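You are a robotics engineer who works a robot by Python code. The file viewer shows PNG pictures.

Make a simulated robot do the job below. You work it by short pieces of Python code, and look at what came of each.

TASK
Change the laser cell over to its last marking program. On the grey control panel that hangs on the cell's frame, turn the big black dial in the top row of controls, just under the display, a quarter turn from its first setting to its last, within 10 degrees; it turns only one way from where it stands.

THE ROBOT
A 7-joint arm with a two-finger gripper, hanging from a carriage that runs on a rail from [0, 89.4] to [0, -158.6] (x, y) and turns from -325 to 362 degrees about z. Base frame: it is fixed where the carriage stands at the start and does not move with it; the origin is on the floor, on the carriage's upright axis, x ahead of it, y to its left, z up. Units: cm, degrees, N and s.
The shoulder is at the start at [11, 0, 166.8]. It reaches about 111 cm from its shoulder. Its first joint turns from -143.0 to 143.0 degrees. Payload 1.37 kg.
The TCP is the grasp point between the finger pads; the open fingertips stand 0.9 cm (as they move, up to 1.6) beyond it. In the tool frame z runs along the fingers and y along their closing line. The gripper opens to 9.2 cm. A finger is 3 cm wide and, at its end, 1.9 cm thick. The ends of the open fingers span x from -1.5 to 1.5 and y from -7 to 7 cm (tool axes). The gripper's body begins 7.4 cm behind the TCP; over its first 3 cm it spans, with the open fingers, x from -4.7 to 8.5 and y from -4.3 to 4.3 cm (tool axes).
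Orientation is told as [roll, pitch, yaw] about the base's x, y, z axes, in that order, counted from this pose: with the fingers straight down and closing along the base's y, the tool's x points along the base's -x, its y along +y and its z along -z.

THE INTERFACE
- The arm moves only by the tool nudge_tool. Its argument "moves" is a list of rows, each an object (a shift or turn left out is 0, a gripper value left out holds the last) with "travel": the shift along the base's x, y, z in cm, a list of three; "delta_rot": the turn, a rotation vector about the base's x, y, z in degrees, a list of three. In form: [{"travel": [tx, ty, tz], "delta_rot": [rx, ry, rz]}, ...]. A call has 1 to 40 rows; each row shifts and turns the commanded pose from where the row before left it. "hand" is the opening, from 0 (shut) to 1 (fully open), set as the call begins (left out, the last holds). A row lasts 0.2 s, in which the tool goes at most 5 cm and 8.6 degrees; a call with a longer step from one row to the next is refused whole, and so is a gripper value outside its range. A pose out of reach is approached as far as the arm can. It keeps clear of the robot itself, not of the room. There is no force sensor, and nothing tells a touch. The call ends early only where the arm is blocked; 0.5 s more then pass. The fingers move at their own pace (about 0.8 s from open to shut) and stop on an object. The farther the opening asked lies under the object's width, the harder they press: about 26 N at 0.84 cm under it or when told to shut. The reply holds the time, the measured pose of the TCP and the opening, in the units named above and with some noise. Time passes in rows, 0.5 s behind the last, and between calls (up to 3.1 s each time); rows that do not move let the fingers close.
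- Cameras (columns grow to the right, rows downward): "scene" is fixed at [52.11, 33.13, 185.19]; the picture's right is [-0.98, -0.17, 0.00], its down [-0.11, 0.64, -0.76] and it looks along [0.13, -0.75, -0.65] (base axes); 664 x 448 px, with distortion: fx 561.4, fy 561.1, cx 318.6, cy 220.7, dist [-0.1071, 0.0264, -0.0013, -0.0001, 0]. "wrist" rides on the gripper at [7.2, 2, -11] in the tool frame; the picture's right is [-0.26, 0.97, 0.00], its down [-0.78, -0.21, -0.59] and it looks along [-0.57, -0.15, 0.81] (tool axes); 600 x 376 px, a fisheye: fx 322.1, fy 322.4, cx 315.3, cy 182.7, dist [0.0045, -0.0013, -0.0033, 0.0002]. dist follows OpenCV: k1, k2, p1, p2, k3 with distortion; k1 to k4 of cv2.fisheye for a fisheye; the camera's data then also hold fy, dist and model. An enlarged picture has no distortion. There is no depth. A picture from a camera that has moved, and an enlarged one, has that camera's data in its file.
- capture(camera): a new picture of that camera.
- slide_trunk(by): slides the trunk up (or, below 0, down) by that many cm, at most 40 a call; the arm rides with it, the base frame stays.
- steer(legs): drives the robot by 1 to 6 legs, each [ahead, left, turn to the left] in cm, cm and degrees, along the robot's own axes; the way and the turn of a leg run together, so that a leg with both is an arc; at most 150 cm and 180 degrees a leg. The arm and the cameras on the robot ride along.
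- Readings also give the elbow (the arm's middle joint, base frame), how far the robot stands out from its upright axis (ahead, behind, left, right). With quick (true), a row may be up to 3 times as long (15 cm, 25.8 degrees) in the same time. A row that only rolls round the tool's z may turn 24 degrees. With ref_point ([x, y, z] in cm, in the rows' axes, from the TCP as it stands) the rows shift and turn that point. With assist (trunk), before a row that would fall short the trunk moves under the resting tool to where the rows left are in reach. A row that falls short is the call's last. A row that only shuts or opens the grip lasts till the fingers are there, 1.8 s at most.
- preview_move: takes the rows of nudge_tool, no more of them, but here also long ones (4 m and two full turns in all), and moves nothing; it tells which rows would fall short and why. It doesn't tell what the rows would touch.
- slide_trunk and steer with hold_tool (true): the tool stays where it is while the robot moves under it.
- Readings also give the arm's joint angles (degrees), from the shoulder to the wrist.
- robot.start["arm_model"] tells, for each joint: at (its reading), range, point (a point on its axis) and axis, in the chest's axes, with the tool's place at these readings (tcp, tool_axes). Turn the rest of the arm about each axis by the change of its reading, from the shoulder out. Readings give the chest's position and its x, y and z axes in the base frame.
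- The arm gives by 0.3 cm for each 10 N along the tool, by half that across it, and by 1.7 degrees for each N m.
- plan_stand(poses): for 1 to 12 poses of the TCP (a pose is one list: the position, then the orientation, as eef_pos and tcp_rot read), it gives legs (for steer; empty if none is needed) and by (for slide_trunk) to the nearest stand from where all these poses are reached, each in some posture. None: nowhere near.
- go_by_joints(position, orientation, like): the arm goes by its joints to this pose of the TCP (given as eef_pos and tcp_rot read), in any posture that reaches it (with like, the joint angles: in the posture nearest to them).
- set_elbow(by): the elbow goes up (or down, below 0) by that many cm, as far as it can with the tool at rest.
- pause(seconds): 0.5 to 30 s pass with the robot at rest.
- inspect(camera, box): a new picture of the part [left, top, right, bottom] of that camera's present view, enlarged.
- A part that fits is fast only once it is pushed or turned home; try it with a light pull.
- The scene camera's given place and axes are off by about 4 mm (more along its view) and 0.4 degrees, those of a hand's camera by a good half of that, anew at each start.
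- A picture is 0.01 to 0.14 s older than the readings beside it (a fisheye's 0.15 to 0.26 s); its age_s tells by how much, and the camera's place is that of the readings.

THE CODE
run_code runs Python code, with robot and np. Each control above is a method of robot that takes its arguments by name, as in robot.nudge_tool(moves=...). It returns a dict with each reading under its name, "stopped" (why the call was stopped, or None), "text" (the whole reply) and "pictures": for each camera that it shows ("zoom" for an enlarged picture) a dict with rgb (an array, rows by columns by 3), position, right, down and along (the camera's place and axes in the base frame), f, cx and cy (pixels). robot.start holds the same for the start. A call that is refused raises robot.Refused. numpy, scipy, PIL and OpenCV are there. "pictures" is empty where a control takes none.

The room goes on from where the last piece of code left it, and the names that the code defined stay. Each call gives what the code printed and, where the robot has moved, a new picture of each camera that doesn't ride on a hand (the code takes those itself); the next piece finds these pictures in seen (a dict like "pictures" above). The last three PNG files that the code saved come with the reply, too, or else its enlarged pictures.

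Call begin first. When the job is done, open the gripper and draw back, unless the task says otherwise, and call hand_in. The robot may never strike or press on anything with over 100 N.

Request:
begin()

```text
The code runs in /workdir/runs/start0.
time: 0.0
eef_pos: [44.03, -49.88, 99.98]
tcp_rot: [-0.1, 0.0, 0.0]
opening: 9.16
joint angles: [13.4, 27.4, 28.5, -6.9, 7.6, -19.4, -74.1]
elbow: [39.54, -33.01, 139.5]
trunk travel left (down, up): [-50.0, 8.1]
robot x, y, heading: [0.18, -0.05, 0.1]
stands out: [49.6, 14.0, 10.0, 57.0]
chest position: [0.02, 0.03, 158.41]
chest axes: [[1.0, 0.0, 0.0], [0.0, 1.0, 0.0], [0.0, 0.0, 1.0]]
at 0 s; pictures: scene
```

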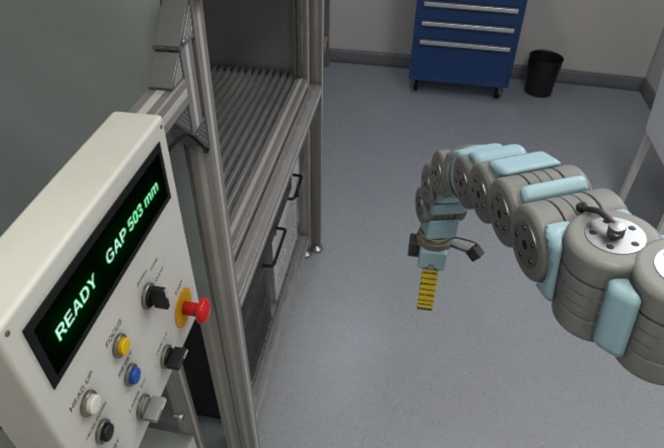

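```python
import json
s=robot.start
for k,v in s.items():
    if k!='pictures': print(k, v)
for k,v in s['pictures'].items():
    print(k,{a:b for a,b in v.items() if a!='rgb'})
r=robot.inspect(camera='scene', box=[100,240,230,380])
print(r['text'])
r2=robot.inspect(camera='scene', box=[0,200,260,448])
w=robot.capture(camera='wrist')
from PIL import Image
Image.fromarray(r['pictures']['zoom']['rgb']).save('a.png')
Image.fromarray(r2['pictures']['zoom']['rgb']).save('b.png')
Image.fromarray(w['pictures']['wrist']['rgb']).save('c.png')
print({a:b for a,b in w['pictures']['wrist'].items() if a!='rgb'})
print({a:b for a,b in r['pictures']['zoom'].items() if a!='rgb'})
```

```text
stopped None
text time: 0.0
eef_pos: [44.03, -49.88, 99.98]
tcp_rot: [-0.1, 0.0, 0.0]
opening: 9.16
joint angles: [13.4, 27.4, 28.5, -6.9, 7.6, -19.4, -74.1]
elbow: [39.54, -33.01, 139.5]
trunk travel left (down, up): [-50.0, 8.1]
robot x, y, heading: [0.18, -0.05, 0.1]
stands out: [49.6, 14.0, 10.0, 57.0]
chest position: [0.02, 0.03, 158.41]
chest axes: [[1.0, 0.0, 0.0], [0.0, 1.0, 0.0], [0.0, 0.0, 1.0]]
time 0.0
eef_pos [44.03, -49.88, 99.98]
tcp_rot [-0.1, 0.0, 0.0]
opening 9.16
joint angles [13.4, 27.4, 28.5, -6.9, 7.6, -19.4, -74.1]
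elbow [39.54, -33.01, 139.5]
trunk travel left (down, up) [-50.0, 8.1]
robot x, y, heading [0.18, -0.05, 0.1]
stands out [49.6, 14.0, 10.0, 57.0]
chest position [0.02, 0.03, 158.41]
chest axes [[1.0, 0.0, 0.0], [0.0, 1.0, 0.0], [0.0, 0.0, 1.0]]
arm_model {'at': [13.42, 27.43, 28.45, -6.91, 7.59, -19.43, -74.13], 'range': [[-141.0, 141.0], [-24.0, 37.0], [-36.0, 36.0], [-17.0, 37.0], [-164.0, 164.0], [-39.0, 39.0], [-172.0, 172.0]], 'point': [[11.0, 0.0, 8.5], [19.48, -2.02, -9.97], [31.07, -8.13, -11.69], [39.26, -32.98, -18.46], [40.85, -38.56, -22.04], [44.07, -49.85, -36.97], [44.07, -49.86, -42.97]], 'axis': [[0.0, 0.0, -1.0], [-0.6964, -2.918, 0.0], [-0.2612, 0.0623, -1.9819], [-3.7371, -1.3535, 0.4499], [0.2333, -0.8186, -0.5249], [-2.8851, -0.8222, -0.0001], [0.0002, -0.0007, -1.0]], 'slides': [False, False, False, False, False, False, False], 'tcp': [44.07, -49.87, -58.27], 'tool_axes': [[-1.0, -0.0007, -0.0002], [-0.0007, 1.0, -0.0007], [0.0002, -0.0007, -1.0]]}
scene {'position': array([ 52.11,  33.13, 185.19]), 'right': array([-0.9848, -0.1737,  0.    ]), 'down': array([-0.1126,  0.6384, -0.7614]), 'along': array([ 0.1323, -0.7499, -0.6482]), 'f': 561.4, 'cx': 318.6, 'cy': 220.7, 'fy': 561.1, 'dist': array([-1.071e-01,  2.640e-02, -1.300e-03, -1.000e-04,  0.000e+00]), 'model': 'radial', 'age_s': 0.027}
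wrist {'position': array([ 36.76, -47.92, 111.07]), 'right': array([ 0.2602,  0.9655, -0.0021]), 'down': array([ 0.7796, -0.2088,  0.5904]), 'along': array([ 0.5697, -0.1552, -0.8071]), 'f': 322.1, 'cx': 315.3, 'cy': 182.7, 'fy': 322.4, 'dist': array([ 0.0045, -0.0013, -0.0033,  0.0002]), 'model': 'fisheye', 'age_s': 0.177}
3.10 times; it has an f, cx and cy of its own
{'position': array([ 36.76, -47.92, 111.07]), 'right': array([ 0.2602,  0.9655, -0.0021]), 'down': array([ 0.7796, -0.2088,  0.5904]), 'along': array([ 0.5697, -0.1552, -0.8071]), 'f': 322.1, 'cx': 315.3, 'cy': 182.7, 'fy': 322.4, 'dist': array([ 0.0045, -0.0013, -0.0033,  0.0002]), 'model': 'fisheye', 'age_s': 0.177}
{'position': array([ 52.11,  33.13, 185.19]), 'right': array([-0.9848, -0.1737,  0.    ]), 'down': array([-0.1126,  0.6384, -0.7614]), 'along': array([ 0.1323, -0.7499, -0.6482]), 'f': 1738.9, 'cx': 816.8, 'cy': -60.3, 'age_s': 0.027}
at 0 s; pictures: a.png, b.png, c.png
```

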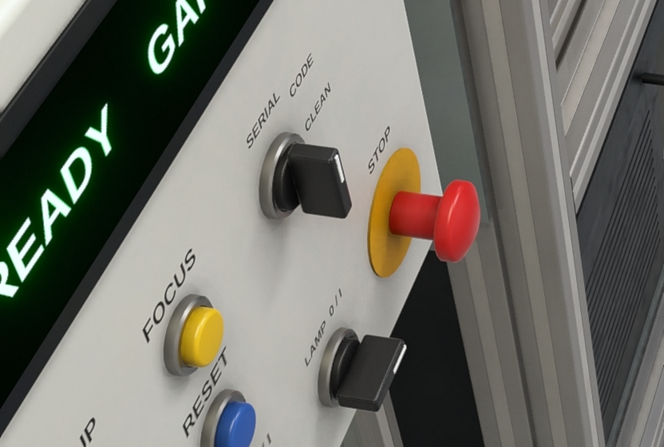

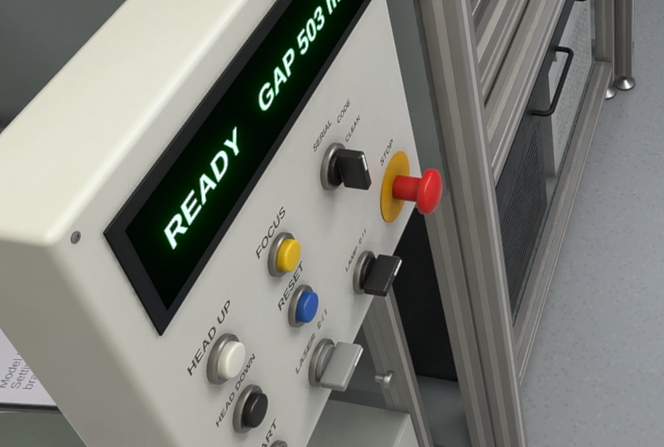

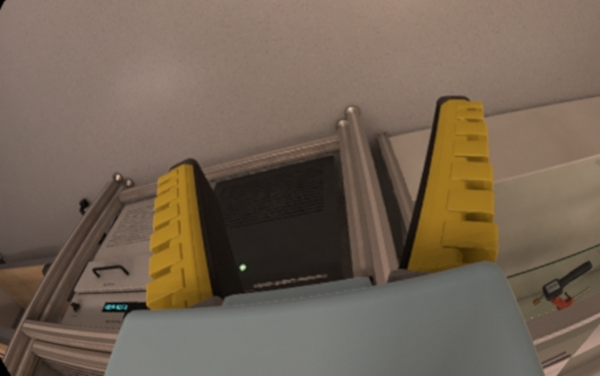

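```python
import cv2
from scipy.spatial.transform import Rotation as Rot
R0=np.array([[-1,0,0],[0,1,0],[0,0,-1.]])
def rpy2R(r): return Rot.from_euler('xyz',r,degrees=True).as_matrix()@R0
def R2rpy(R): return Rot.from_matrix(R@R0.T).as_euler('xyz',degrees=True)
def Kof(p): return np.array([[p['f'],0,p['cx']],[0,p.get('fy',p['f']),p['cy']],[0,0,1.]])
def Rc(p): return np.array([p['right'],p['down'],p['along']]).T
def ray(p,uv):
    uv=np.array(uv,float).reshape(-1,1,2)
    m=p.get('model')
    if m=='fisheye': xy=cv2.fisheye.undistortPoints(uv,Kof(p),np.array(p['dist'],float))
    elif m=='radial': xy=cv2.undistortPoints(uv,Kof(p),np.array(p['dist'],float))
    else: xy=cv2.undistortPoints(uv,Kof(p),None)
    xy=xy.reshape(-1,2); d=np.c_[xy,np.ones(len(xy))]@Rc(p).T
    d/=np.linalg.norm(d,axis=1)[:,None]
    return d[0] if len(d)==1 else d
def proj(p,X):
    X=(np.array(X,float).reshape(-1,3)-p['position'])@Rc(p)
    m=p.get('model'); z=np.zeros(3)
    if m=='fisheye': uv=cv2.fisheye.projectPoints(X.reshape(-1,1,3),z,z,Kof(p),np.array(p['dist'],float))[0]
    elif m=='radial': uv=cv2.projectPoints(X,z,z,Kof(p),np.array(p['dist'],float))[0]
    else: uv=cv2.projectPoints(X,z,z,Kof(p),None)[0]
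    return uv.reshape(-1,2)
def tri(obs):
    A=np.zeros((3,3));b=np.zeros(3)
    for p,uv in obs:
        d=ray(p,uv);M=np.eye(3)-np.outer(d,d);A+=M;b+=M@p['position']
    X=np.linalg.solve(A,b)
    return X,[np.round(proj(p,X)[0]-uv,1) for p,uv in obs]
def unit(v): v=np.array(v,float); return v/np.linalg.norm(v)
S0=robot.start['pictures']['scene']
Z1=r['pictures']['zoom'];Z2=r2['pictures']['zoom']
im=Image.fromarray(S0['rgb']).crop((0,90,260,448)).resize((780,1074),Image.BICUBIC); im.save('a.png')
def ln(p,a,b): return unit(np.cross(ray(p,a),ray(p,b)))
h=unit(np.cross(ln(S0,(23,329),(160,141)),ln(S0,(54,388),(169,197))))
v=unit(np.cross(ln(S0,(23,329),(54,388)),ln(S0,(160,141),(169,197))))
print(h,v,h@v)
print(unit(np.cross(ln(S0,(23,329),(160,141)),[0,0,1])))
print(ray(S0,(152,296)))
```

```text
[-0.0367593   0.997479    0.06069921] [ 0.05978591 -0.02907007 -0.99778784] -0.09175940668266537
[ 0.01277865  0.99991835 -0.        ]
[ 0.39192823 -0.5802739  -0.71391489]
at 0 s; pictures: a.png
```

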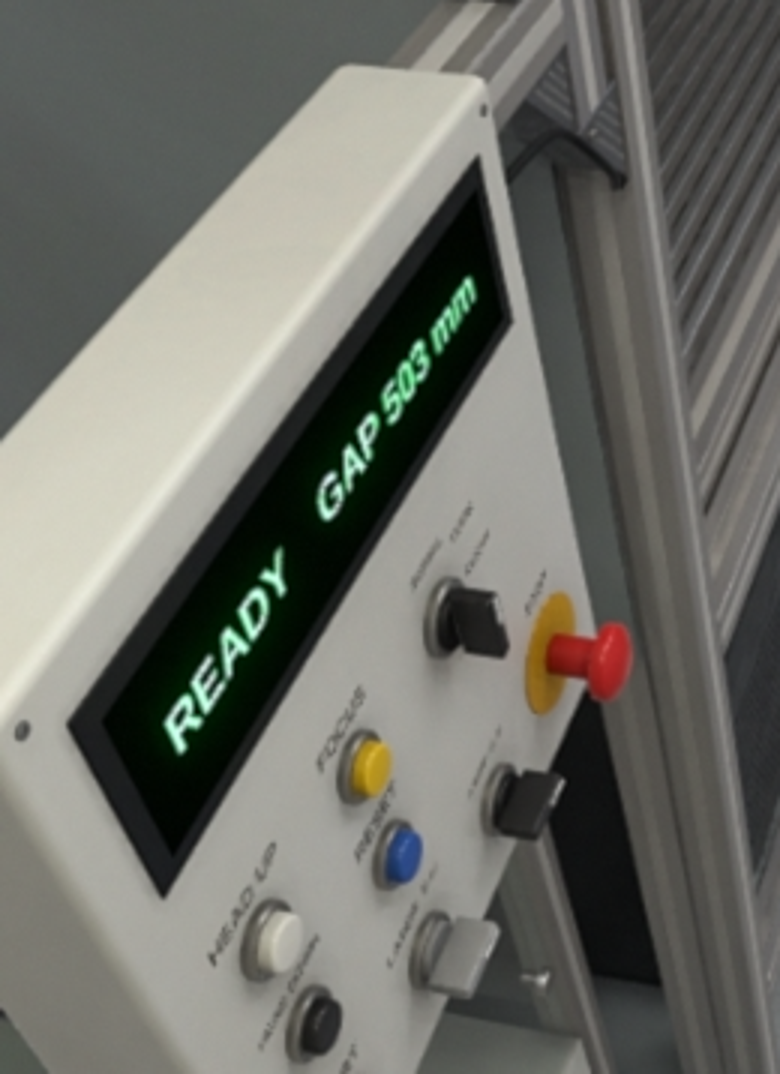

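```python
from scipy.optimize import least_squares
am=robot.start['arm_model']
def fk(q,chest=np.array([0.02,0.03,158.41]),full=False):
    R=np.eye(3);t=np.zeros(3);pts=[]
    for i in range(7):
        ax=np.array(am['axis'][i]);p=np.array(am['point'][i])
        pts.append(R@p+t+chest)
        Ri=Rot.from_rotvec(ax*np.radians(q[i]-am['at'][i])).as_matrix()
        t=t+R@(p-Ri@p);R=R@Ri
    P=R@np.array(am['tcp'])+t+chest;RR=R@np.array(am['tool_axes']).T
    return (P,RR,np.array(pts)) if full else (P,RR)
def Rtool(a,tilt=0):
    # z along +x; tool x at angle a clockwise from up, as seen from the robot
    a=np.radians(a);x=np.array([0,-np.sin(a),np.cos(a)]);z=np.array([1.,0,0])
    R=np.array([x,np.cross(z,x),z]).T
    return Rot.from_rotvec([0,np.radians(tilt),0]).as_matrix()@R
lo=np.array(am['range'])[:,0];hi=np.array(am['range'])[:,1]
def ik(P,R,q0,chest=np.array([0.02,0.03,158.41])):
    def f(q):
        p,r_=fk(q,chest);return np.r_[p-P,20*Rot.from_matrix(r_@R.T).as_rotvec(),0.002*(q-q0)]
    s=least_squares(f,np.clip(q0,lo+.1,hi-.1),bounds=(lo,hi));return s.x,np.linalg.norm(s.fun[:6])
q0=np.array(am['at'])
for P in ([58,-15,130],[80,-15,127]):
  for a in (-45,0,45,135,180,225):
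    q,e=ik(np.array(P),Rtool(a),q0);print(P,a,q.round(0),round(e,2),fk(q,full=True)[2][3].round(0))
for aa in ((-45,0,45),(135,180,225)):
    print(robot.plan_stand(poses=[list(map(float,P))+R2rpy(Rtool(a)).tolist() for P in ([62,-15,127],[80,-15,127]) for a in aa])['text'])
```

```text
[58, -15, 130] -45 [ -3.  28.  36. -17.  86. -39. -30.] 17.44 [ 41. -27. 141.]
[58, -15, 130] 0 [ -31.   23.   36.  -17.  -36.   38. -155.] 12.26 [ 49. -11. 137.]
[58, -15, 130] 45 [ -31.   23.   36.  -17.  -36.   38. -110.] 12.26 [ 49. -11. 137.]
[58, -15, 130] 135 [   8.   37.   36.  -17.   48.  -28. -172.] 20.06 [ 37. -33. 151.]
[58, -15, 130] 180 [  -3.   28.   36.  -17.   86.  -39. -165.] 17.44 [ 41. -27. 141.]
[58, -15, 130] 225 [  -3.   28.   36.  -17.   86.  -39. -120.] 17.44 [ 41. -27. 141.]
[80, -15, 127] -45 [-26.  30.  36. -17. 129. -28. -28.] 5.65 [ 50. -13. 143.]
[80, -15, 127] 0 [ -27.   37.   36.  -17.  -51.   19. -172.] 0.0 [ 51. -11. 151.]
[80, -15, 127] 45 [ -27.   37.   36.  -17.  -51.   19. -127.] 0.0 [ 51. -11. 151.]
[80, -15, 127] 135 [ -44.   16.   36.   -7.  164.  -24. -172.] 7.71 [ 46.  -6. 130.]
[80, -15, 127] 180 [ -26.   30.   36.  -17.  129.  -28. -163.] 5.65 [ 50. -13. 143.]
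[80, -15, 127] 225 [ -26.   30.   36.  -17.  129.  -28. -118.] 5.65 [ 50. -13. 143.]
solution.py:74: UserWarning: Gimbal lock detected. Setting third angle to zero since it is not possible to uniquely determine all angles.
legs: []
by: 0.0
legs: []
by: 0.0
at 0 s; pictures: scene
```

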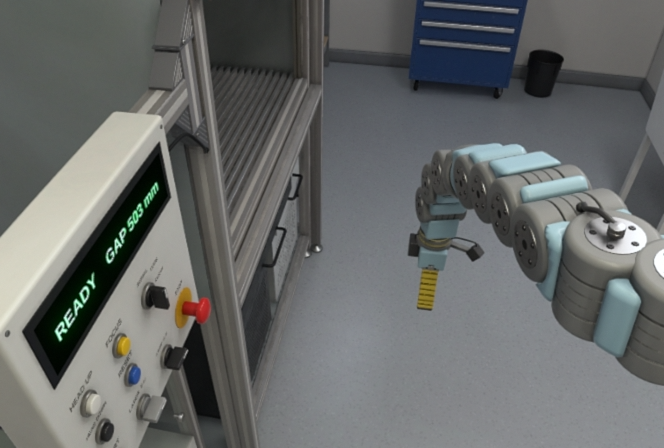

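```python
import warnings;warnings.filterwarnings('ignore')
rng=np.random.default_rng(0)
for P in ([60,-15,130],[80,-15,127]):
  for a in (0,180):
    sols=[]
    for k in range(25):
        q,e=ik(np.array(P),Rtool(a),rng.uniform(lo,hi))
        if e<0.1: sols.append(q)
    print(P,a)
    for q in sols[:8]: print('   ',q.round(0),fk(q,full=True)[2][3].round(0))
cur=robot.start
def rows_to(P0,R0_,P,R,step=4,astep=7):
    dv=Rot.from_matrix(R@R0_.T).as_rotvec(degrees=True);d=np.array(P,float)-np.array(P0,float)
    n=int(max(1,np.ceil(np.linalg.norm(d)/step),np.ceil(np.linalg.norm(dv)/astep)))
    return [{'travel':(d/n).tolist(),'delta_rot':(dv/n).tolist()} for _ in range(n)]
for a in (135,180,225,-45,0,45):
    rows=rows_to(cur['eef_pos'],rpy2R(cur['tcp_rot']),[60,-18,128],Rtool(a))
    print(a,len(rows),robot.preview_move(moves=rows)['text'])
```

```text
[60, -15, 130] 0
    [  47.    3.  -32.   25. -164.   19.  -74.] [ 31.   8. 123.]
    [  47.    3.  -32.   25. -164.   19.  -74.] [ 31.   8. 123.]
    [  12.    5.    7.   28. -154.   12.   -6.] [ 23. -13. 110.]
    [ -9.  -2.  36.  32. -12. -15. -98.] [ 17. -28. 128.]
    [  47.    3.  -32.   25. -164.   19.  -74.] [ 31.   8. 123.]
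    [   6.    4.   16.   27. -157.    9.   12.] [ 20. -19. 113.]
    [   1.    2.   24.   27. -164.    7.   33.] [ 18. -23. 117.]
    [ 36.   5.  -9.  34.  30. -25. 152.] [ 26.  -5. 111.]
[60, -15, 130] 180
    [   5.    4.   17.   27. -157.    9. -168.] [ 20. -19. 113.]
    [ -9.  -2.  36.  32. -12. -15.  82.] [ 17. -28. 128.]
    [ -9.  -2.  36.  32. -12. -15.  82.] [ 17. -28. 128.]
    [  22.    6.   -6.   28. -156.   16.  151.] [ 27.  -4. 110.]
    [  16.    6.    2.   28. -154.   14.  163.] [ 25.  -9. 109.]
    [ 59.  -1. -36.  30.  18. -29. -85.] [ 31.   9. 128.]
    [ 22.   6.   8.  35.  30. -21.   3.] [ 22. -16. 111.]
    [ 48.   3. -25.  32.  25. -27. -59.] [ 29.   5. 118.]
[80, -15, 127] 0
    [   6.   12.    4.   18. -149.    7.  -23.] [ 38.  -9. 114.]
    [  66.    8.  -36.    9. -149.    5.  -91.] [ 36.  -3. 127.]
    [ -33.    4.   35.   20.   -5.   -8. -109.] [ 34. -19. 126.]
    [ 79.   6. -36.  11.  25. -12.  90.] [ 35.  -6. 127.]
    [-77. -17.  36.  11. -42. -15.  -8.] [ 36. -17. 139.]
    [-31.   5.  35.  13. 164.  -2.  83.] [ 34. -19. 126.]
    [-32.   5.  36.  13. 159.  -2.  88.] [ 34. -20. 127.]
    [-40.   1.  36.  18. -22.  -8. -87.] [ 33. -18. 127.]
[80, -15, 127] 180
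    [  66.    8.  -36.    9. -149.    5.   89.] [ 36.  -3. 127.]
    [ 79.   6. -36.  11.  25. -12. -90.] [ 35.  -6. 127.]
    [ 13.  12.   3.  25.  24. -15. -12.] [ 37. -12. 114.]
    [-35.   3.  35.  19. -10.  -8.  77.] [ 33. -19. 126.]
    [  66.    8.  -36.    9. -149.    5.   89.] [ 36.  -3. 127.]
    [-38.   2.  36.  19. -16.  -8.  86.] [ 33. -19. 127.]
    [-32.   5.  36.  13. 159.  -2. -92.] [ 34. -20. 127.]
    [-107.  -24.   29.    5.  146.   10.   14.] [ 41. -10. 145.]
135 15 every row is in reach
180 13 every row is in reach
225 15 every row is in reach
-45 22 every row is in reach
0 26 every row is in reach
45 22 every row is in reach
at 0 s; pictures: scene
```

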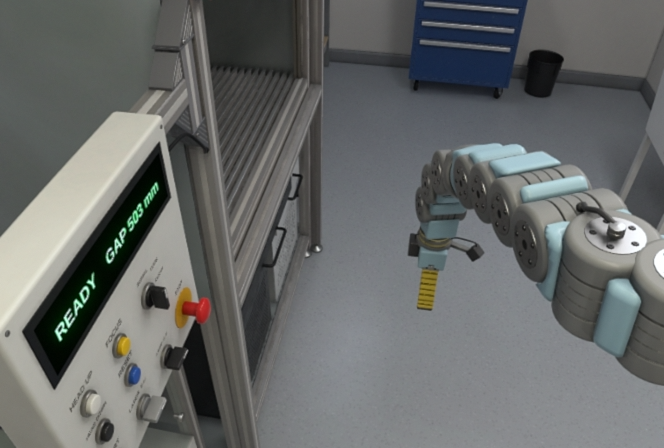

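```python
def pose(c): return np.array(c['eef_pos'],float),rpy2R(c['tcp_rot'])
def go(P,R,hand=None,step=4,astep=7,pre=True):
    global cur
    P0,Rr=pose(cur)
    rows=rows_to(P0,Rr,P,R,step,astep)
    if pre:
        t=robot.preview_move(moves=rows)['text']
        if 'every row is in reach' not in t: print('PREVIEW',t);return
    kw={} if hand is None else {'hand':hand}
    cur=robot.nudge_tool(moves=rows,**kw)
    print(cur['stopped'],cur['time'],cur['eef_pos'],cur['tcp_rot'],cur['opening'],cur['joint angles'],cur['elbow'],cur['chest position'])
def shot(name,cam='wrist',scale=2):
    p=robot.capture(camera=cam)['pictures'][cam]
    im=Image.fromarray(p['rgb']);im.resize((im.width*scale,im.height*scale),Image.BICUBIC).save(name);return p
def zoom(name,cam,box):
    p=robot.inspect(camera=cam,box=[int(b) for b in box])['pictures']['zoom']
    Image.fromarray(p['rgb']).save(name);return p
go([55,-20,125],Rtool(180))
robot.pause(seconds=0.5)
W1=shot('a.png');S1=shot('b.png','scene',1)
```

```text
None 5.8 [55.0, -20.23, 125.06] [-13.9, -89.7, 14.0] 9.16 [46.6, -4.4, 23.4, 33.8, 86.3, -7.6, -35.9] [8.56, -15.67, 118.84] [0.02, 0.02, 158.38]
at 6 s; pictures: scene, a.png, b.png
```

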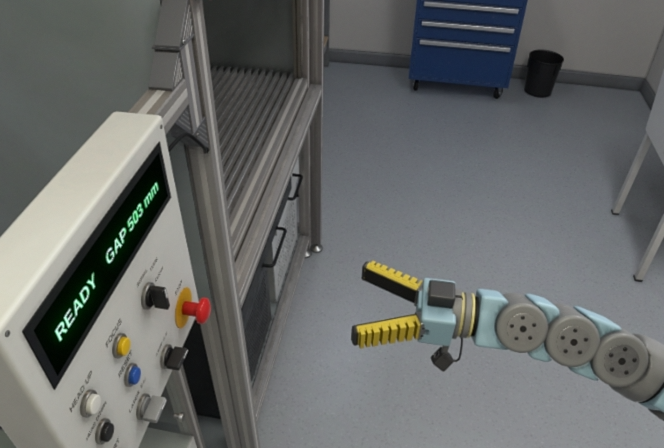

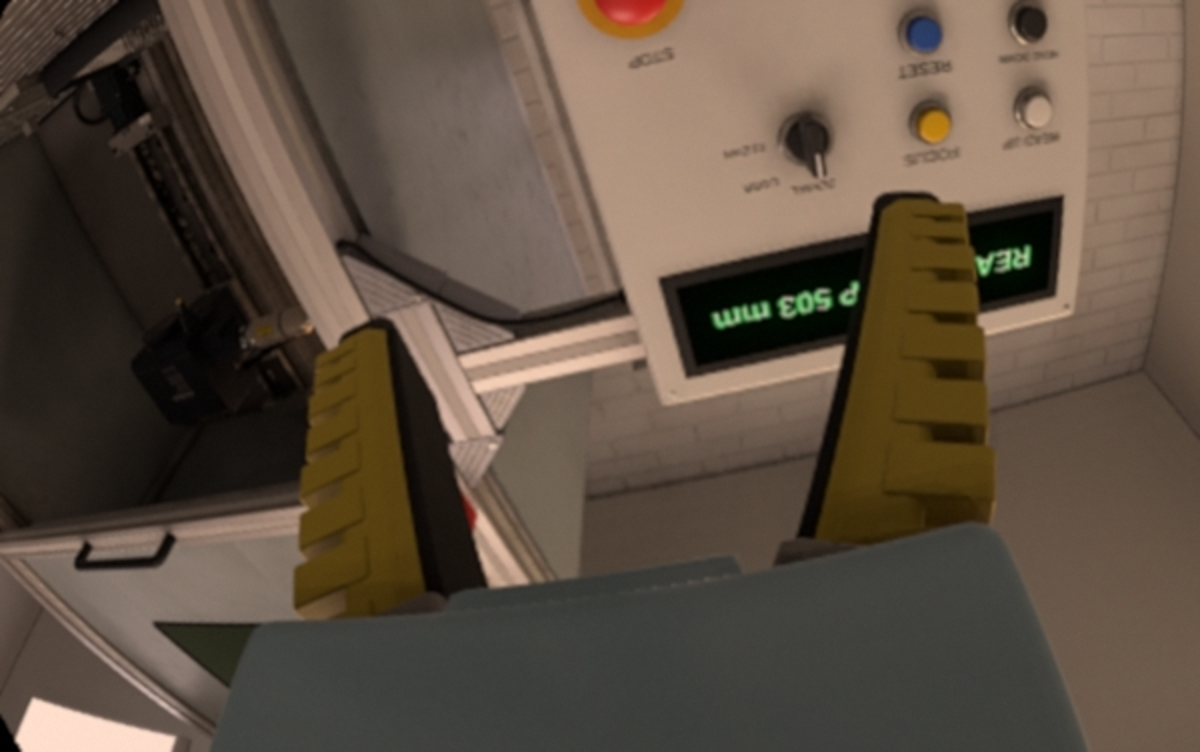

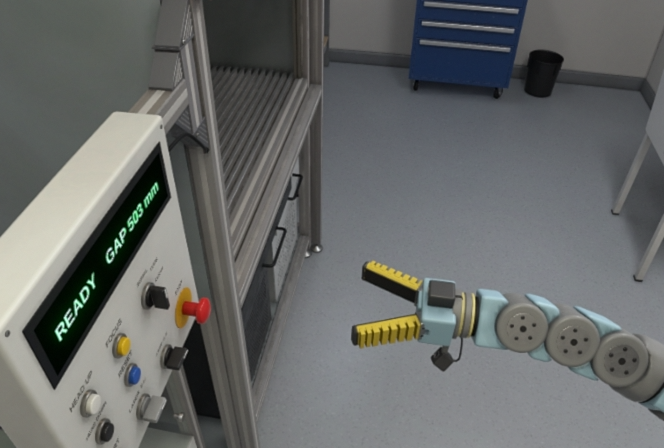

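```python
h2=lambda u,v:((u+.5)/2-.5,(v+.5)/2-.5)
F={'disp_TL':((23,329),h2(1057,295)),'disp_BL':((54,388),h2(1064,196)),'disp_TR':((160,141),h2(688,378)),'disp_BR':((170,197),h2(660,277)),
'yellow':((124,346),h2(934,125)),'blue':((134,375),h2(924,34)),'white':((93,403),h2(1037,110)),'black':((107,431),h2(1031,23)),'dial':((149,296),h2(805,139))}
for k,(a,b) in F.items(): 
    X,e=tri([(S0,a),(W1,b)]);print(k,X.round(2),e)
ZW1=zoom('a.png','wrist',[345,25,465,110])
ZS1=zoom('b.png','scene',[125,255,215,330])
```

```text
disp_TL [ 82.39   8.71 147.38] [array([-0.6,  4.8]), array([-1.9,  1.6])]
disp_BL [ 82.41   8.73 138.6 ] [array([0. , 2.7]), array([-1.3,  1. ])]
disp_TR [ 82.25 -21.97 147.38] [array([-1.5,  1.8]), array([-1. ,  1.8])]
disp_BR [ 82.41 -21.94 138.51] [array([-0.8,  1.3]), array([-0.9,  1.4])]
yellow [ 81.75  -2.18 131.47] [array([-0.1,  1.4]), array([-1. ,  0.9])]
blue [ 81.88  -2.16 125.5 ] [array([0. , 1.2]), array([-0.9,  0.8])]
white [ 81.81   5.8  131.49] [array([0.2, 2.3]), array([-1.4,  1. ])]
black [ 81.86   5.75 125.47] [array([0.2, 1.5]), array([-1.1,  0.7])]
dial [ 82.22 -10.71 131.  ] [array([-0.2,  0.7]), array([-0.5,  0.6])]
at 6 s; pictures: a.png, b.png
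```

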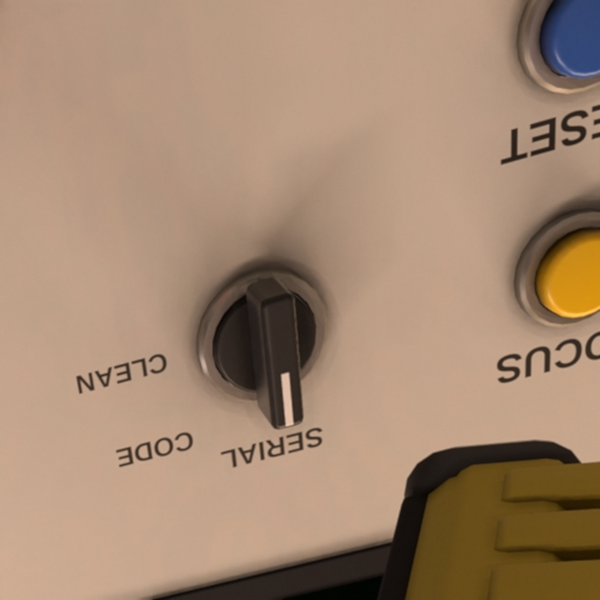

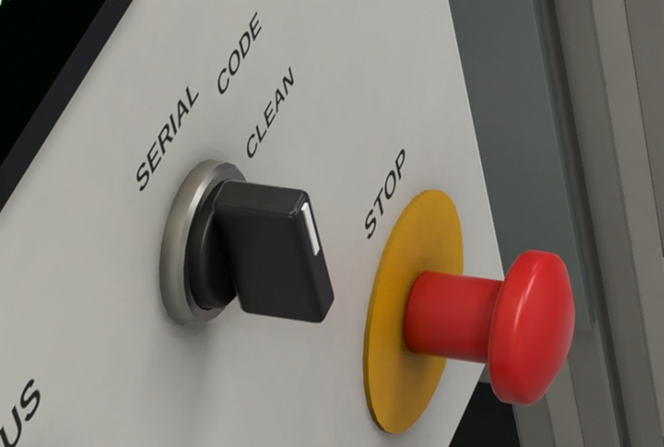

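```python
print(tri([(ZW1,(287,422)),(ZS1,(305,205))]),tri([(ZW1,(285,373)),(ZS1,(317,253))]))
go([68,-10.7,131],Rtool(180))
cur=robot.pause(seconds=0.5)
W2=shot('a.png')
def zoomat(name,cam,p,X,half):
    u,v=proj(p,X)[0];H,W=p['rgb'].shape[:2]
    u=np.clip(u,half,W-half);v=np.clip(v,half,H-half)
    return zoom(name,cam,[u-half,v-half,u+half,v+half])
ZW2=zoomat('b.png','wrist',W2,[81,-10.7,131],55)
print(cur['text'])
```

```text
(array([ 79.66381652, -10.66861795, 132.69623157]), [array([-3.9,  4.6]), array([-1.9,  6.5])]) (array([ 79.61073222, -10.59504686, 131.29204011]), [array([-3.2,  3.7]), array([-1.4,  4.9])])
None 7.7 [67.89, -10.5, 131.17] [179.6, -89.7, -179.5] 9.16 [20.0, -0.7, 1.8, 34.1, 27.9, -15.4, -16.3] [25.27, -6.3, 116.86] [0.01, 0.03, 158.42]
time: 8.2
eef_pos: [67.88, -10.51, 131.16]
tcp_rot: [-172.5, -89.8, 172.3]
opening: 9.16
joint angles: [20.0, -0.7, 1.8, 34.1, 28.0, -15.4, -16.3]
elbow: [25.27, -6.3, 116.86]
trunk travel left (down, up): [-50.0, 8.1]
robot x, y, heading: [0.18, -0.05, 0.1]
stands out: [69.0, 14.0, 10.0, 17.5]
chest position: [0.02, 0.03, 158.42]
chest axes: [[1.0, 0.0, 0.0], [0.0, 1.0, 0.0], [0.0, 0.0, 1.0]]
at 8 s; pictures: scene, a.png, b.png
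```

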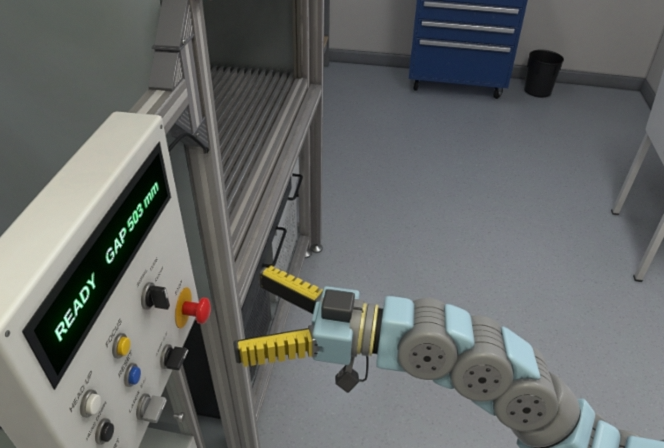

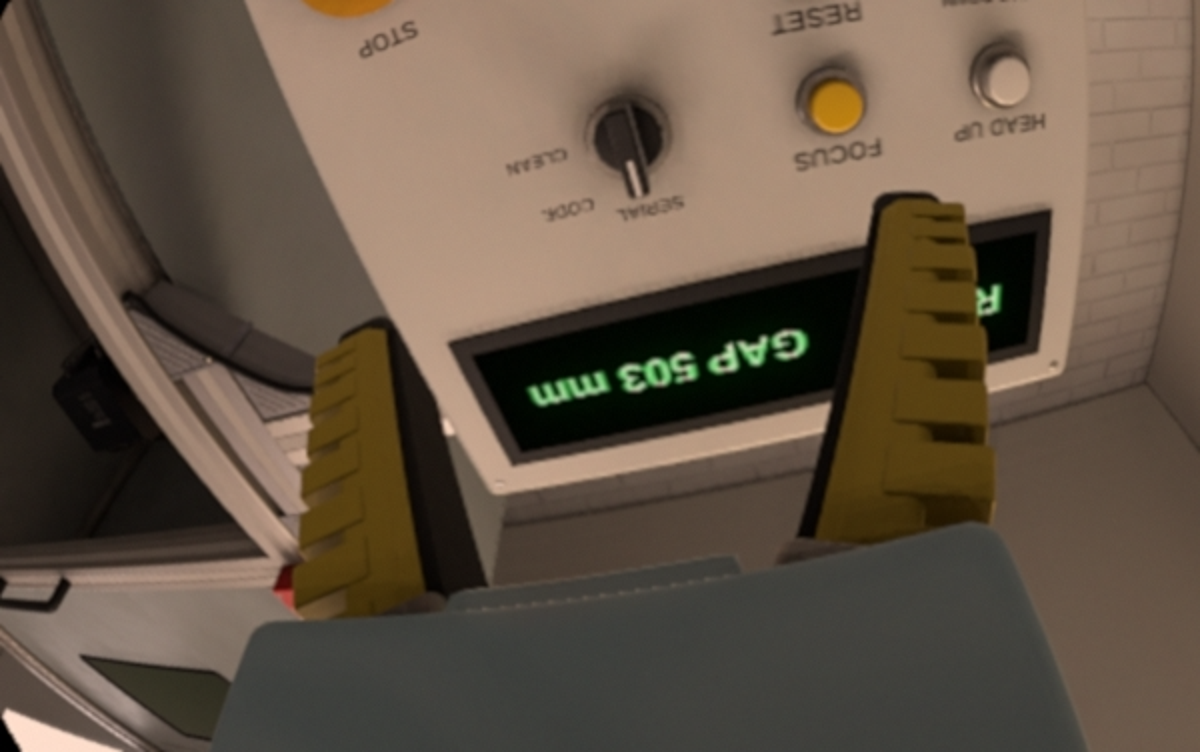

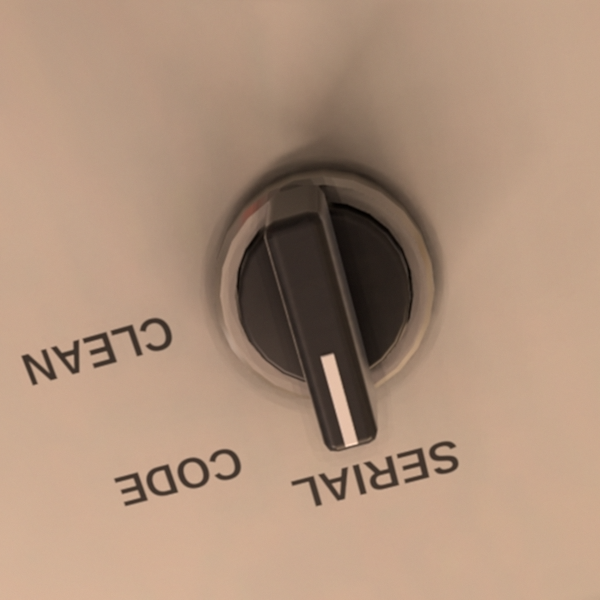

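```python
go([74.5,-10.6,131],Rtool(180),hand=0.36,step=2)
cur=robot.pause(seconds=0.7)
W3=shot('a.png')
ZW3=zoomat('b.png','wrist',W3,[81,-10.7,131],65);c3=cur
print(cur['eef_pos'],cur['opening'])
go([74.5,-10.6,131],Rtool(270))
cur=robot.pause(seconds=0.7)
W4=robot.capture(camera='wrist')['pictures']['wrist']
ZW4=zoomat('c.png','wrist',W4,[81,-10.7,131],65);c4=cur
print(cur['eef_pos'],cur['opening'],pose(cur)[1].round(3))
```

```text
None 9.4 [74.67, -10.55, 130.73] [-159.6, -89.6, 159.8] 3.42 [16.1, 2.7, 1.6, 30.4, 25.8, -13.8, -16.7] [30.94, -7.02, 118.04] [0.01, 0.03, 158.41]
[74.67, -10.57, 130.72] 3.42
None 13.1 [74.48, -10.49, 131.06] [90.2, 0.2, -89.8] 3.42 [30.6, 1.0, -30.2, 30.0, 14.6, -19.8, 19.7] [34.91, 6.18, 125.01] [-0.1, 0.07, 158.29]
[74.44, -10.49, 131.07] 3.42 [[-0.005 -0.003  1.   ]
 [ 1.     0.002  0.005]
 [-0.002  1.     0.003]]
at 14 s; pictures: scene, a.png, b.png, c.png
```

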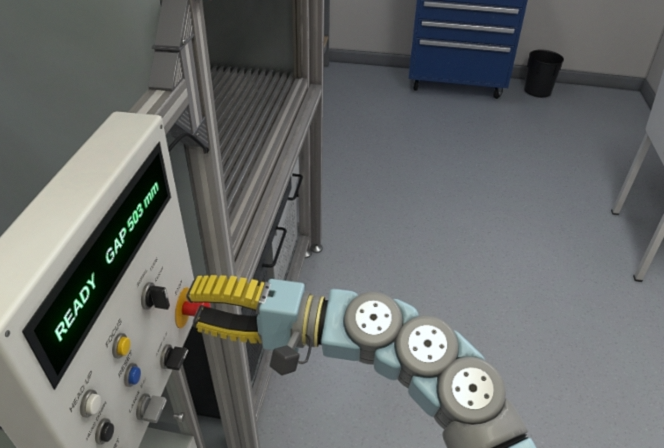

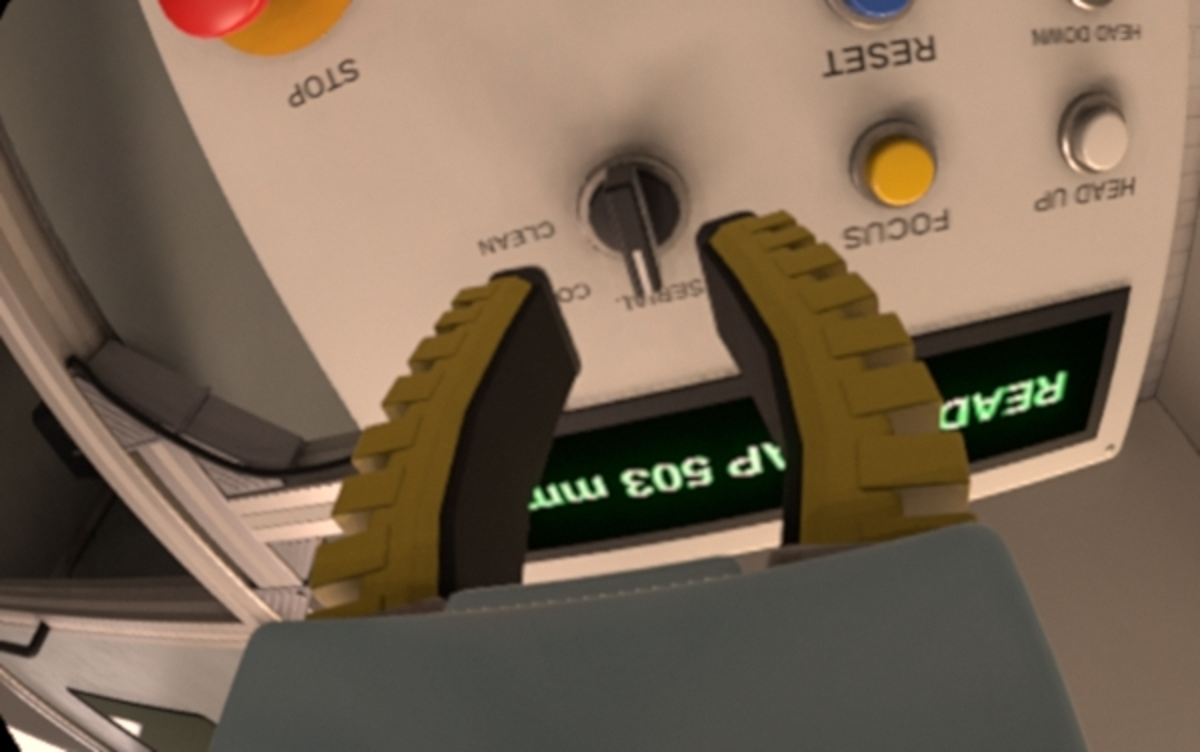

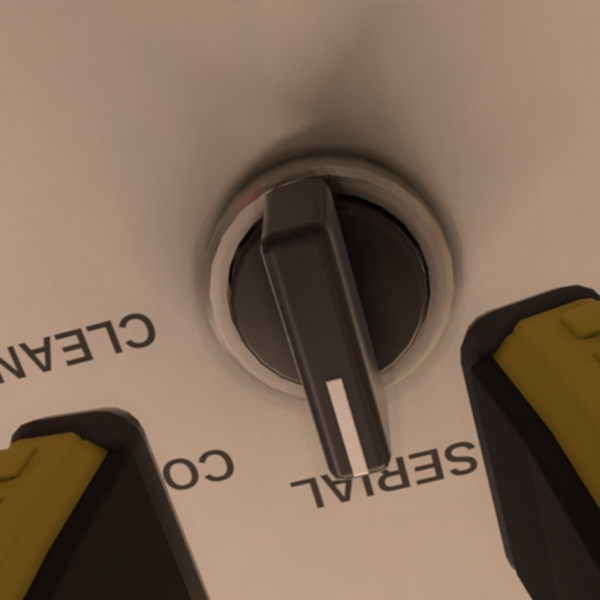

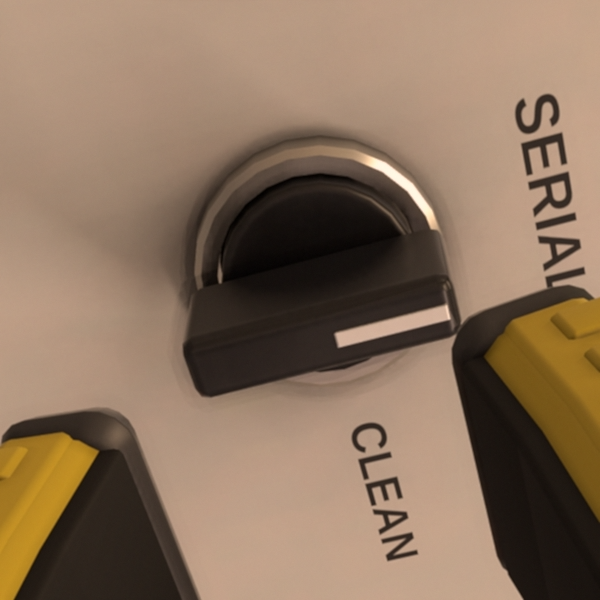

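```python
inner=[(ZW1,(285,373)),(ZW2,(327,354)),(ZW3,(334,380)),(ZW4,(337,340))]
outer=[(ZW1,(288,424)),(ZW2,(351,444)),(ZW3,(360,473)),(ZW4,(448,314))]
for o in (inner,outer):
    print(tri(o));print('  34',tri(o[2:]));print('  123',tri(o[:3]))
print('C of clean',tri([(ZW1,(158,364)),(ZW2,(158,333)),(ZW3,(138,330)),(ZW4,(369,438))]))
print('S',tri([(ZW1,(314,437)),(ZW2,(444,455)),(ZW3,(462,458)),(ZW4,(537,110))]))
def onx(p,uv,x):
    d=ray(p,uv);return p['position']+d*(x-p['position'][0])/d[0]
def rect(p,x,cy=-10.65,cz=131,half=4,n=600):
    g=np.linspace(half,-half,n);Y,Z=np.meshgrid(cy+g,cz+g)
    uv=proj(p,np.c_[np.full(Y.size,x),Y.ravel(),Z.ravel()]).astype(np.float32).reshape(n,n,2)
    im=cv2.remap(np.ascontiguousarray(p['rgb']),uv[...,0],uv[...,1],cv2.INTER_LINEAR)
    im=np.clip(im*1.4,0,255).astype(np.uint8)
    cv2.line(im,(n//2,0),(n//2,n),(0,255,0),1);cv2.line(im,(0,n//2),(n,n//2),(0,255,0),1)
    return im
Image.fromarray(np.hstack([rect(p,79.6,half=2.5,n=500) for p in (ZW2,ZW3,ZW4)])).save('a.png')
Image.fromarray(np.hstack([rect(p,82.2,half=2.5,n=500) for p in (ZW2,ZW3,ZW4)])).save('b.png')
```

```text
(array([ 79.83315331, -10.46564331, 131.34143625]), [array([-0.2,  1.7]), array([-0.9, 11.7]), array([-5.8, -3.5]), array([-12.5,  -8.1])])
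  34 (array([ 79.75354892, -10.48210429, 131.43263045]), [array([-5.2,  5.7]), array([-5.2, -6.1])])
  123 (array([ 79.76470842, -10.42224547, 131.26501042]), [array([ 1.8, -0.8]), array([0.6, 7.7]), array([-4.1, -7.1])])
(array([ 79.83694431, -10.48559505, 132.79239799]), [array([0.5, 2. ]), array([-2. ,  9.9]), array([-5.9, -2.5]), array([-12.5,  -8.8])])
  34 (array([ 79.75121632, -10.49992036, 132.87309708]), [array([-5.3,  5.9]), array([-5.5, -6.7])])
  123 (array([ 79.8437938 , -10.44090815, 132.74325071]), [array([ 1.9, -0.2]), array([-0.1,  6.1]), array([-3.6, -6.6])])
C of clean (array([ 82.61943378, -13.3931956 , 131.14262401]), [array([-0.1,  1.3]), array([-1.3, 11.3]), array([-5.2, -2. ]), array([-11. ,  -7.9])])
S (array([ 82.65503774,  -9.16877884, 134.53924907]), [array([0. , 1.5]), array([-0.8, 10.4]), array([-4.7, -3.3]), array([-12. ,  -7.2])])
at 14 s; pictures: a.png, b.png
```

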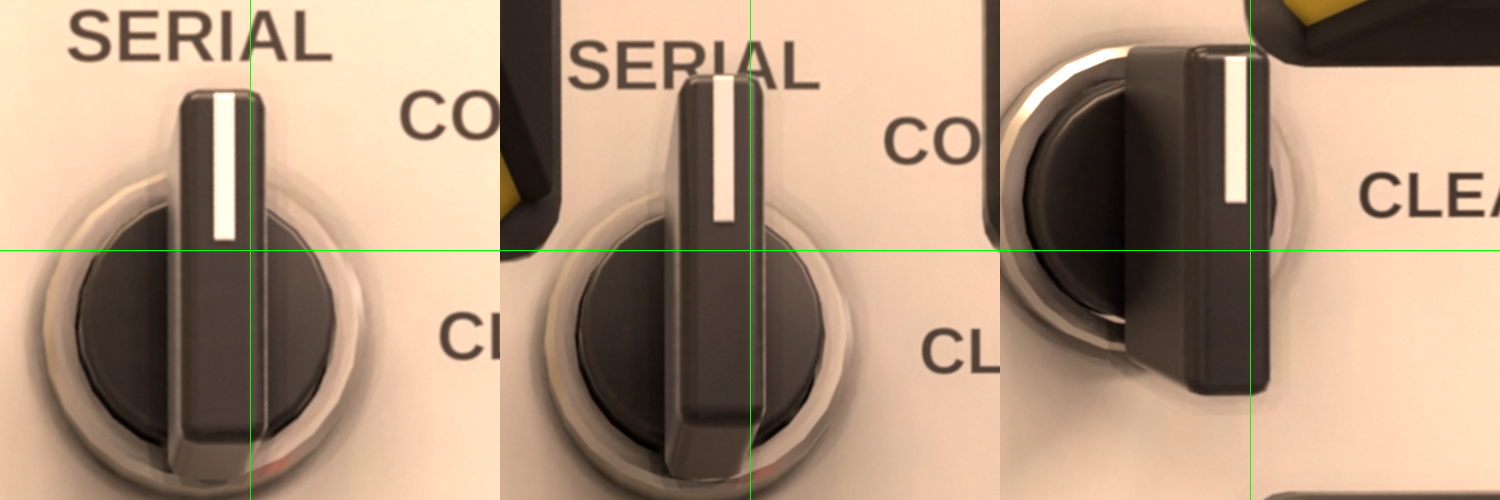

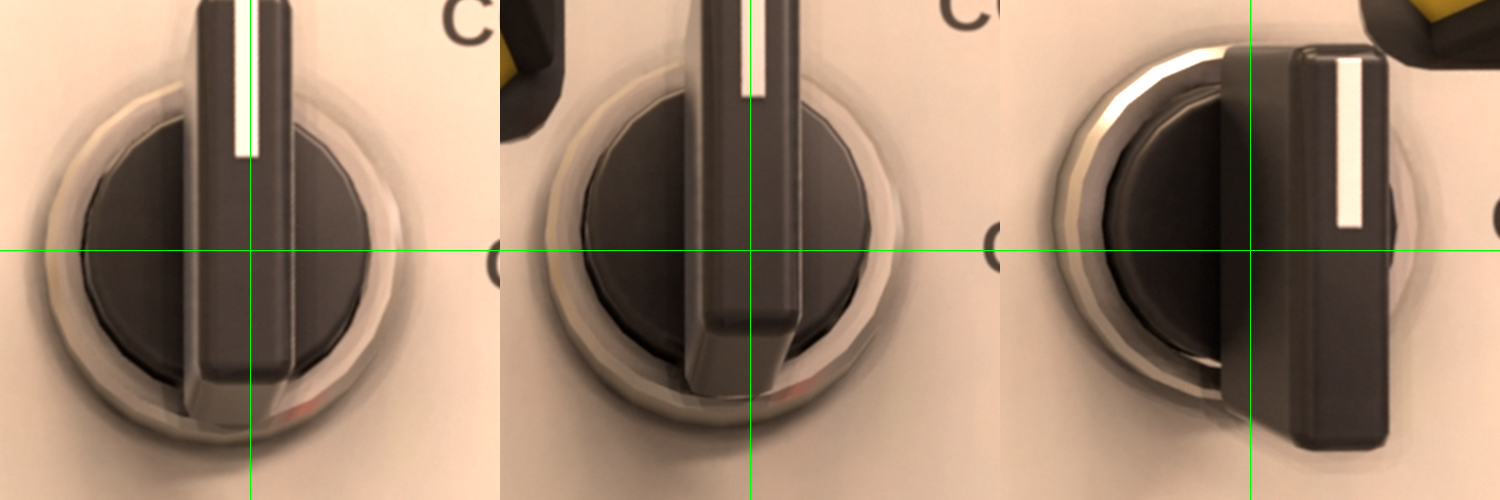

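```python
AX=np.array([0,-10.47,131.17])
go([74.5,AX[1],AX[2]],Rtool(180),hand=0.1)
cur=robot.pause(seconds=0.7);c5=cur
print(cur['eef_pos'],cur['opening'],pose(cur)[1].round(3))
W5=robot.capture(camera='wrist')['pictures']['wrist']
ZW5=zoomat('a.png','wrist',W5,[76,AX[1],AX[2]],70)
ZS5=zoomat('b.png','scene',S0,[77.5,AX[1],AX[2]],50)
P,R=pose(cur)
def mark(p,pts,name):
    im=np.ascontiguousarray(p['rgb']).copy()
    for u,v in proj(p,pts): cv2.circle(im,(int(round(u)),int(round(v))),3,(0,255,0),-1)
    Image.fromarray(im).save(name)
pts=[P+R@np.array([x,0,z]) for x in (1.5,-1.5) for z in (0,1,2)]
mark(ZW5,pts,'a.png');mark(ZS5,pts+[[79.83,-10.48,132.8],[79.83,-10.47,131.35]],'b.png')
```

```text
None 16.7 [74.6, -10.53, 131.08] [139.4, -89.9, -139.4] 1.01 [14.3, 2.7, 5.0, 30.6, 24.3, -13.4, -8.7] [30.91, -8.49, 118.0] [-0.1, 0.07, 158.29]
[74.59, -10.54, 131.07] 1.01 [[ 0.001  0.002  1.   ]
 [ 0.003  1.    -0.002]
 [-1.     0.003  0.001]]
at 17 s; pictures: scene, a.png, b.png
```

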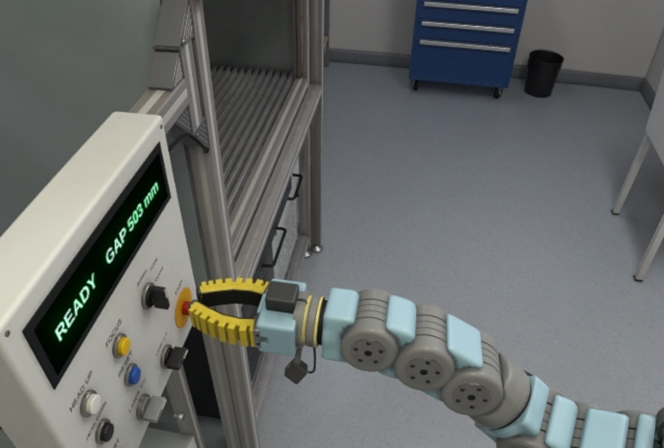

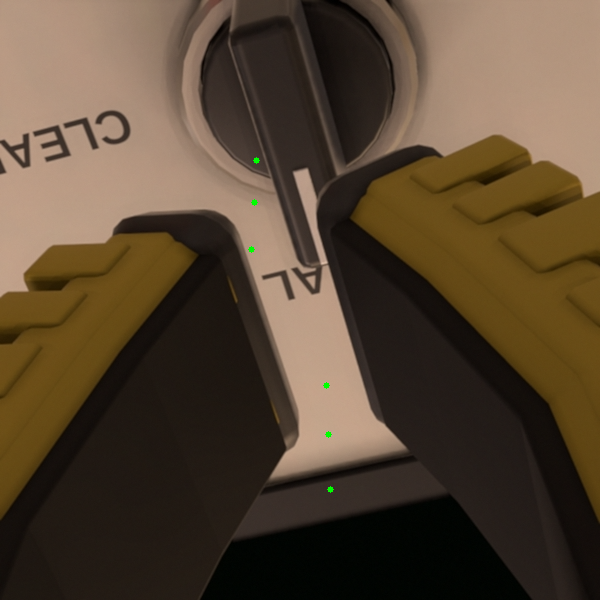

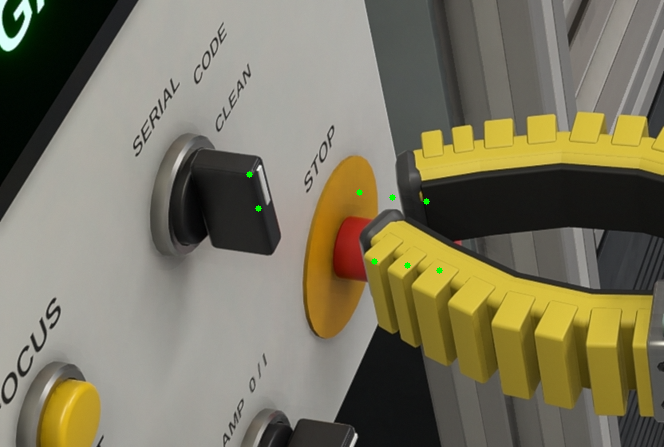

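```python
AX=np.array([0,-10.53,131.15])
go([77.5,AX[1],AX[2]],Rtool(180),hand=0.32,step=1)
cur=robot.pause(seconds=0.5)
go([79.3,AX[1],AX[2]],Rtool(180),step=0.5)
cur=robot.pause(seconds=0.5)
print(cur['eef_pos'],cur['opening'],pose(cur)[1].round(3))
W6=robot.capture(camera='wrist')['pictures']['wrist']
ZW6=zoomat('a.png','wrist',W6,[80.5,AX[1],AX[2]],80)
ZS6=zoomat('b.png','scene',S0,[80,AX[1],AX[2]],45)
```

```text
None 18.5 [77.3, -10.5, 131.23] [104.0, -89.7, -103.9] 3.03 [12.7, 4.2, 4.9, 28.9, 24.0, -12.8, -9.1] [33.31, -8.35, 118.85] [-0.11, 0.07, 158.29]
None 20.2 [79.5, -10.57, 131.11] [-73.3, -89.6, 73.3] 3.03 [11.4, 5.2, 5.1, 27.8, 23.8, -12.3, -9.6] [35.13, -8.46, 119.4] [-0.11, 0.07, 158.29]
[79.5, -10.57, 131.11] 3.03 [[-0.002 -0.     1.   ]
 [-0.005  1.    -0.   ]
 [-1.    -0.005 -0.002]]
at 21 s; pictures: scene, a.png, b.png
```

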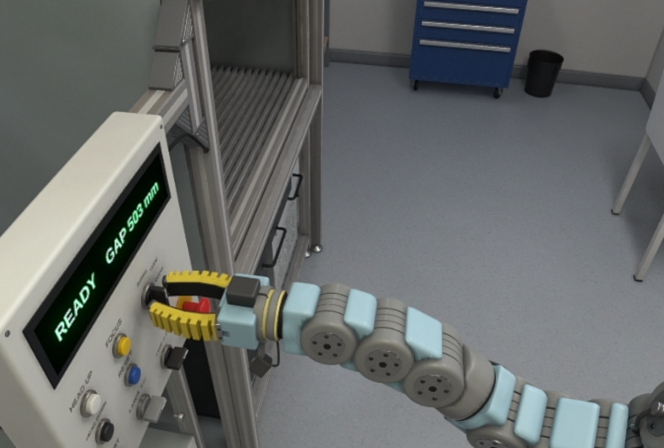

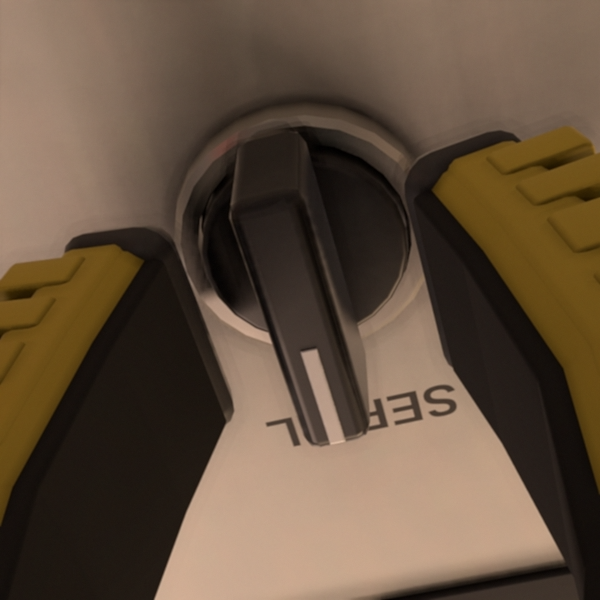

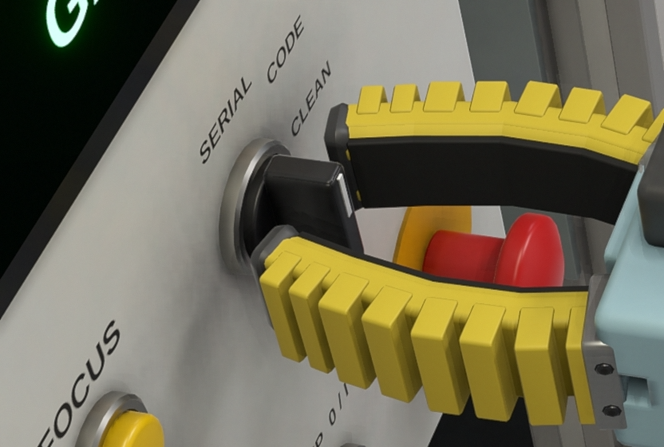

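```python
def nud(rows,**kw):
    global cur
    cur=robot.nudge_tool(moves=rows,**kw)
    P,R=pose(cur)
    a=np.degrees(np.arctan2(-R[1,0],R[2,0]))%360
    print(cur['stopped'],cur['time'],cur['eef_pos'],'roll',round(a,1),'z',R[:,2].round(3),cur['opening'],cur['joint angles'])
nud([{'travel':[0.15,0.01,0.01]}]*3)
nud([{'travel':[0,0,0]}]*3,hand=0.14)
nud([{'travel':[0,0,0]}]*5,hand=0.0)
W7=robot.capture(camera='wrist')['pictures']['wrist']
ZW7=zoomat('a.png','wrist',W7,[80.5,AX[1],AX[2]],80)
ZS7=zoomat('b.png','scene',S0,[80,AX[1],AX[2]],45)
print(robot.preview_move(moves=[{'delta_rot':[5,0,0]}]*19)['text'])
```

```text
None 21.5 [79.93, -10.42, 131.16] roll 179.6 z [ 1.    -0.    -0.002] 3.03 [11.0, 5.5, 5.1, 27.5, 23.6, -12.2, -9.7]
None 22.5 [79.91, -10.42, 131.14] roll 179.6 z [ 1.     0.002 -0.002] 1.38 [11.0, 5.5, 5.1, 27.5, 23.6, -12.2, -9.7]
None 23.9 [79.65, -10.66, 131.11] roll 179.6 z [ 1.    -0.003 -0.002] 0.25 [11.2, 5.4, 5.0, 27.5, 23.5, -12.2, -9.6]
every row is in reach
at 24 s; pictures: scene, a.png, b.png
```

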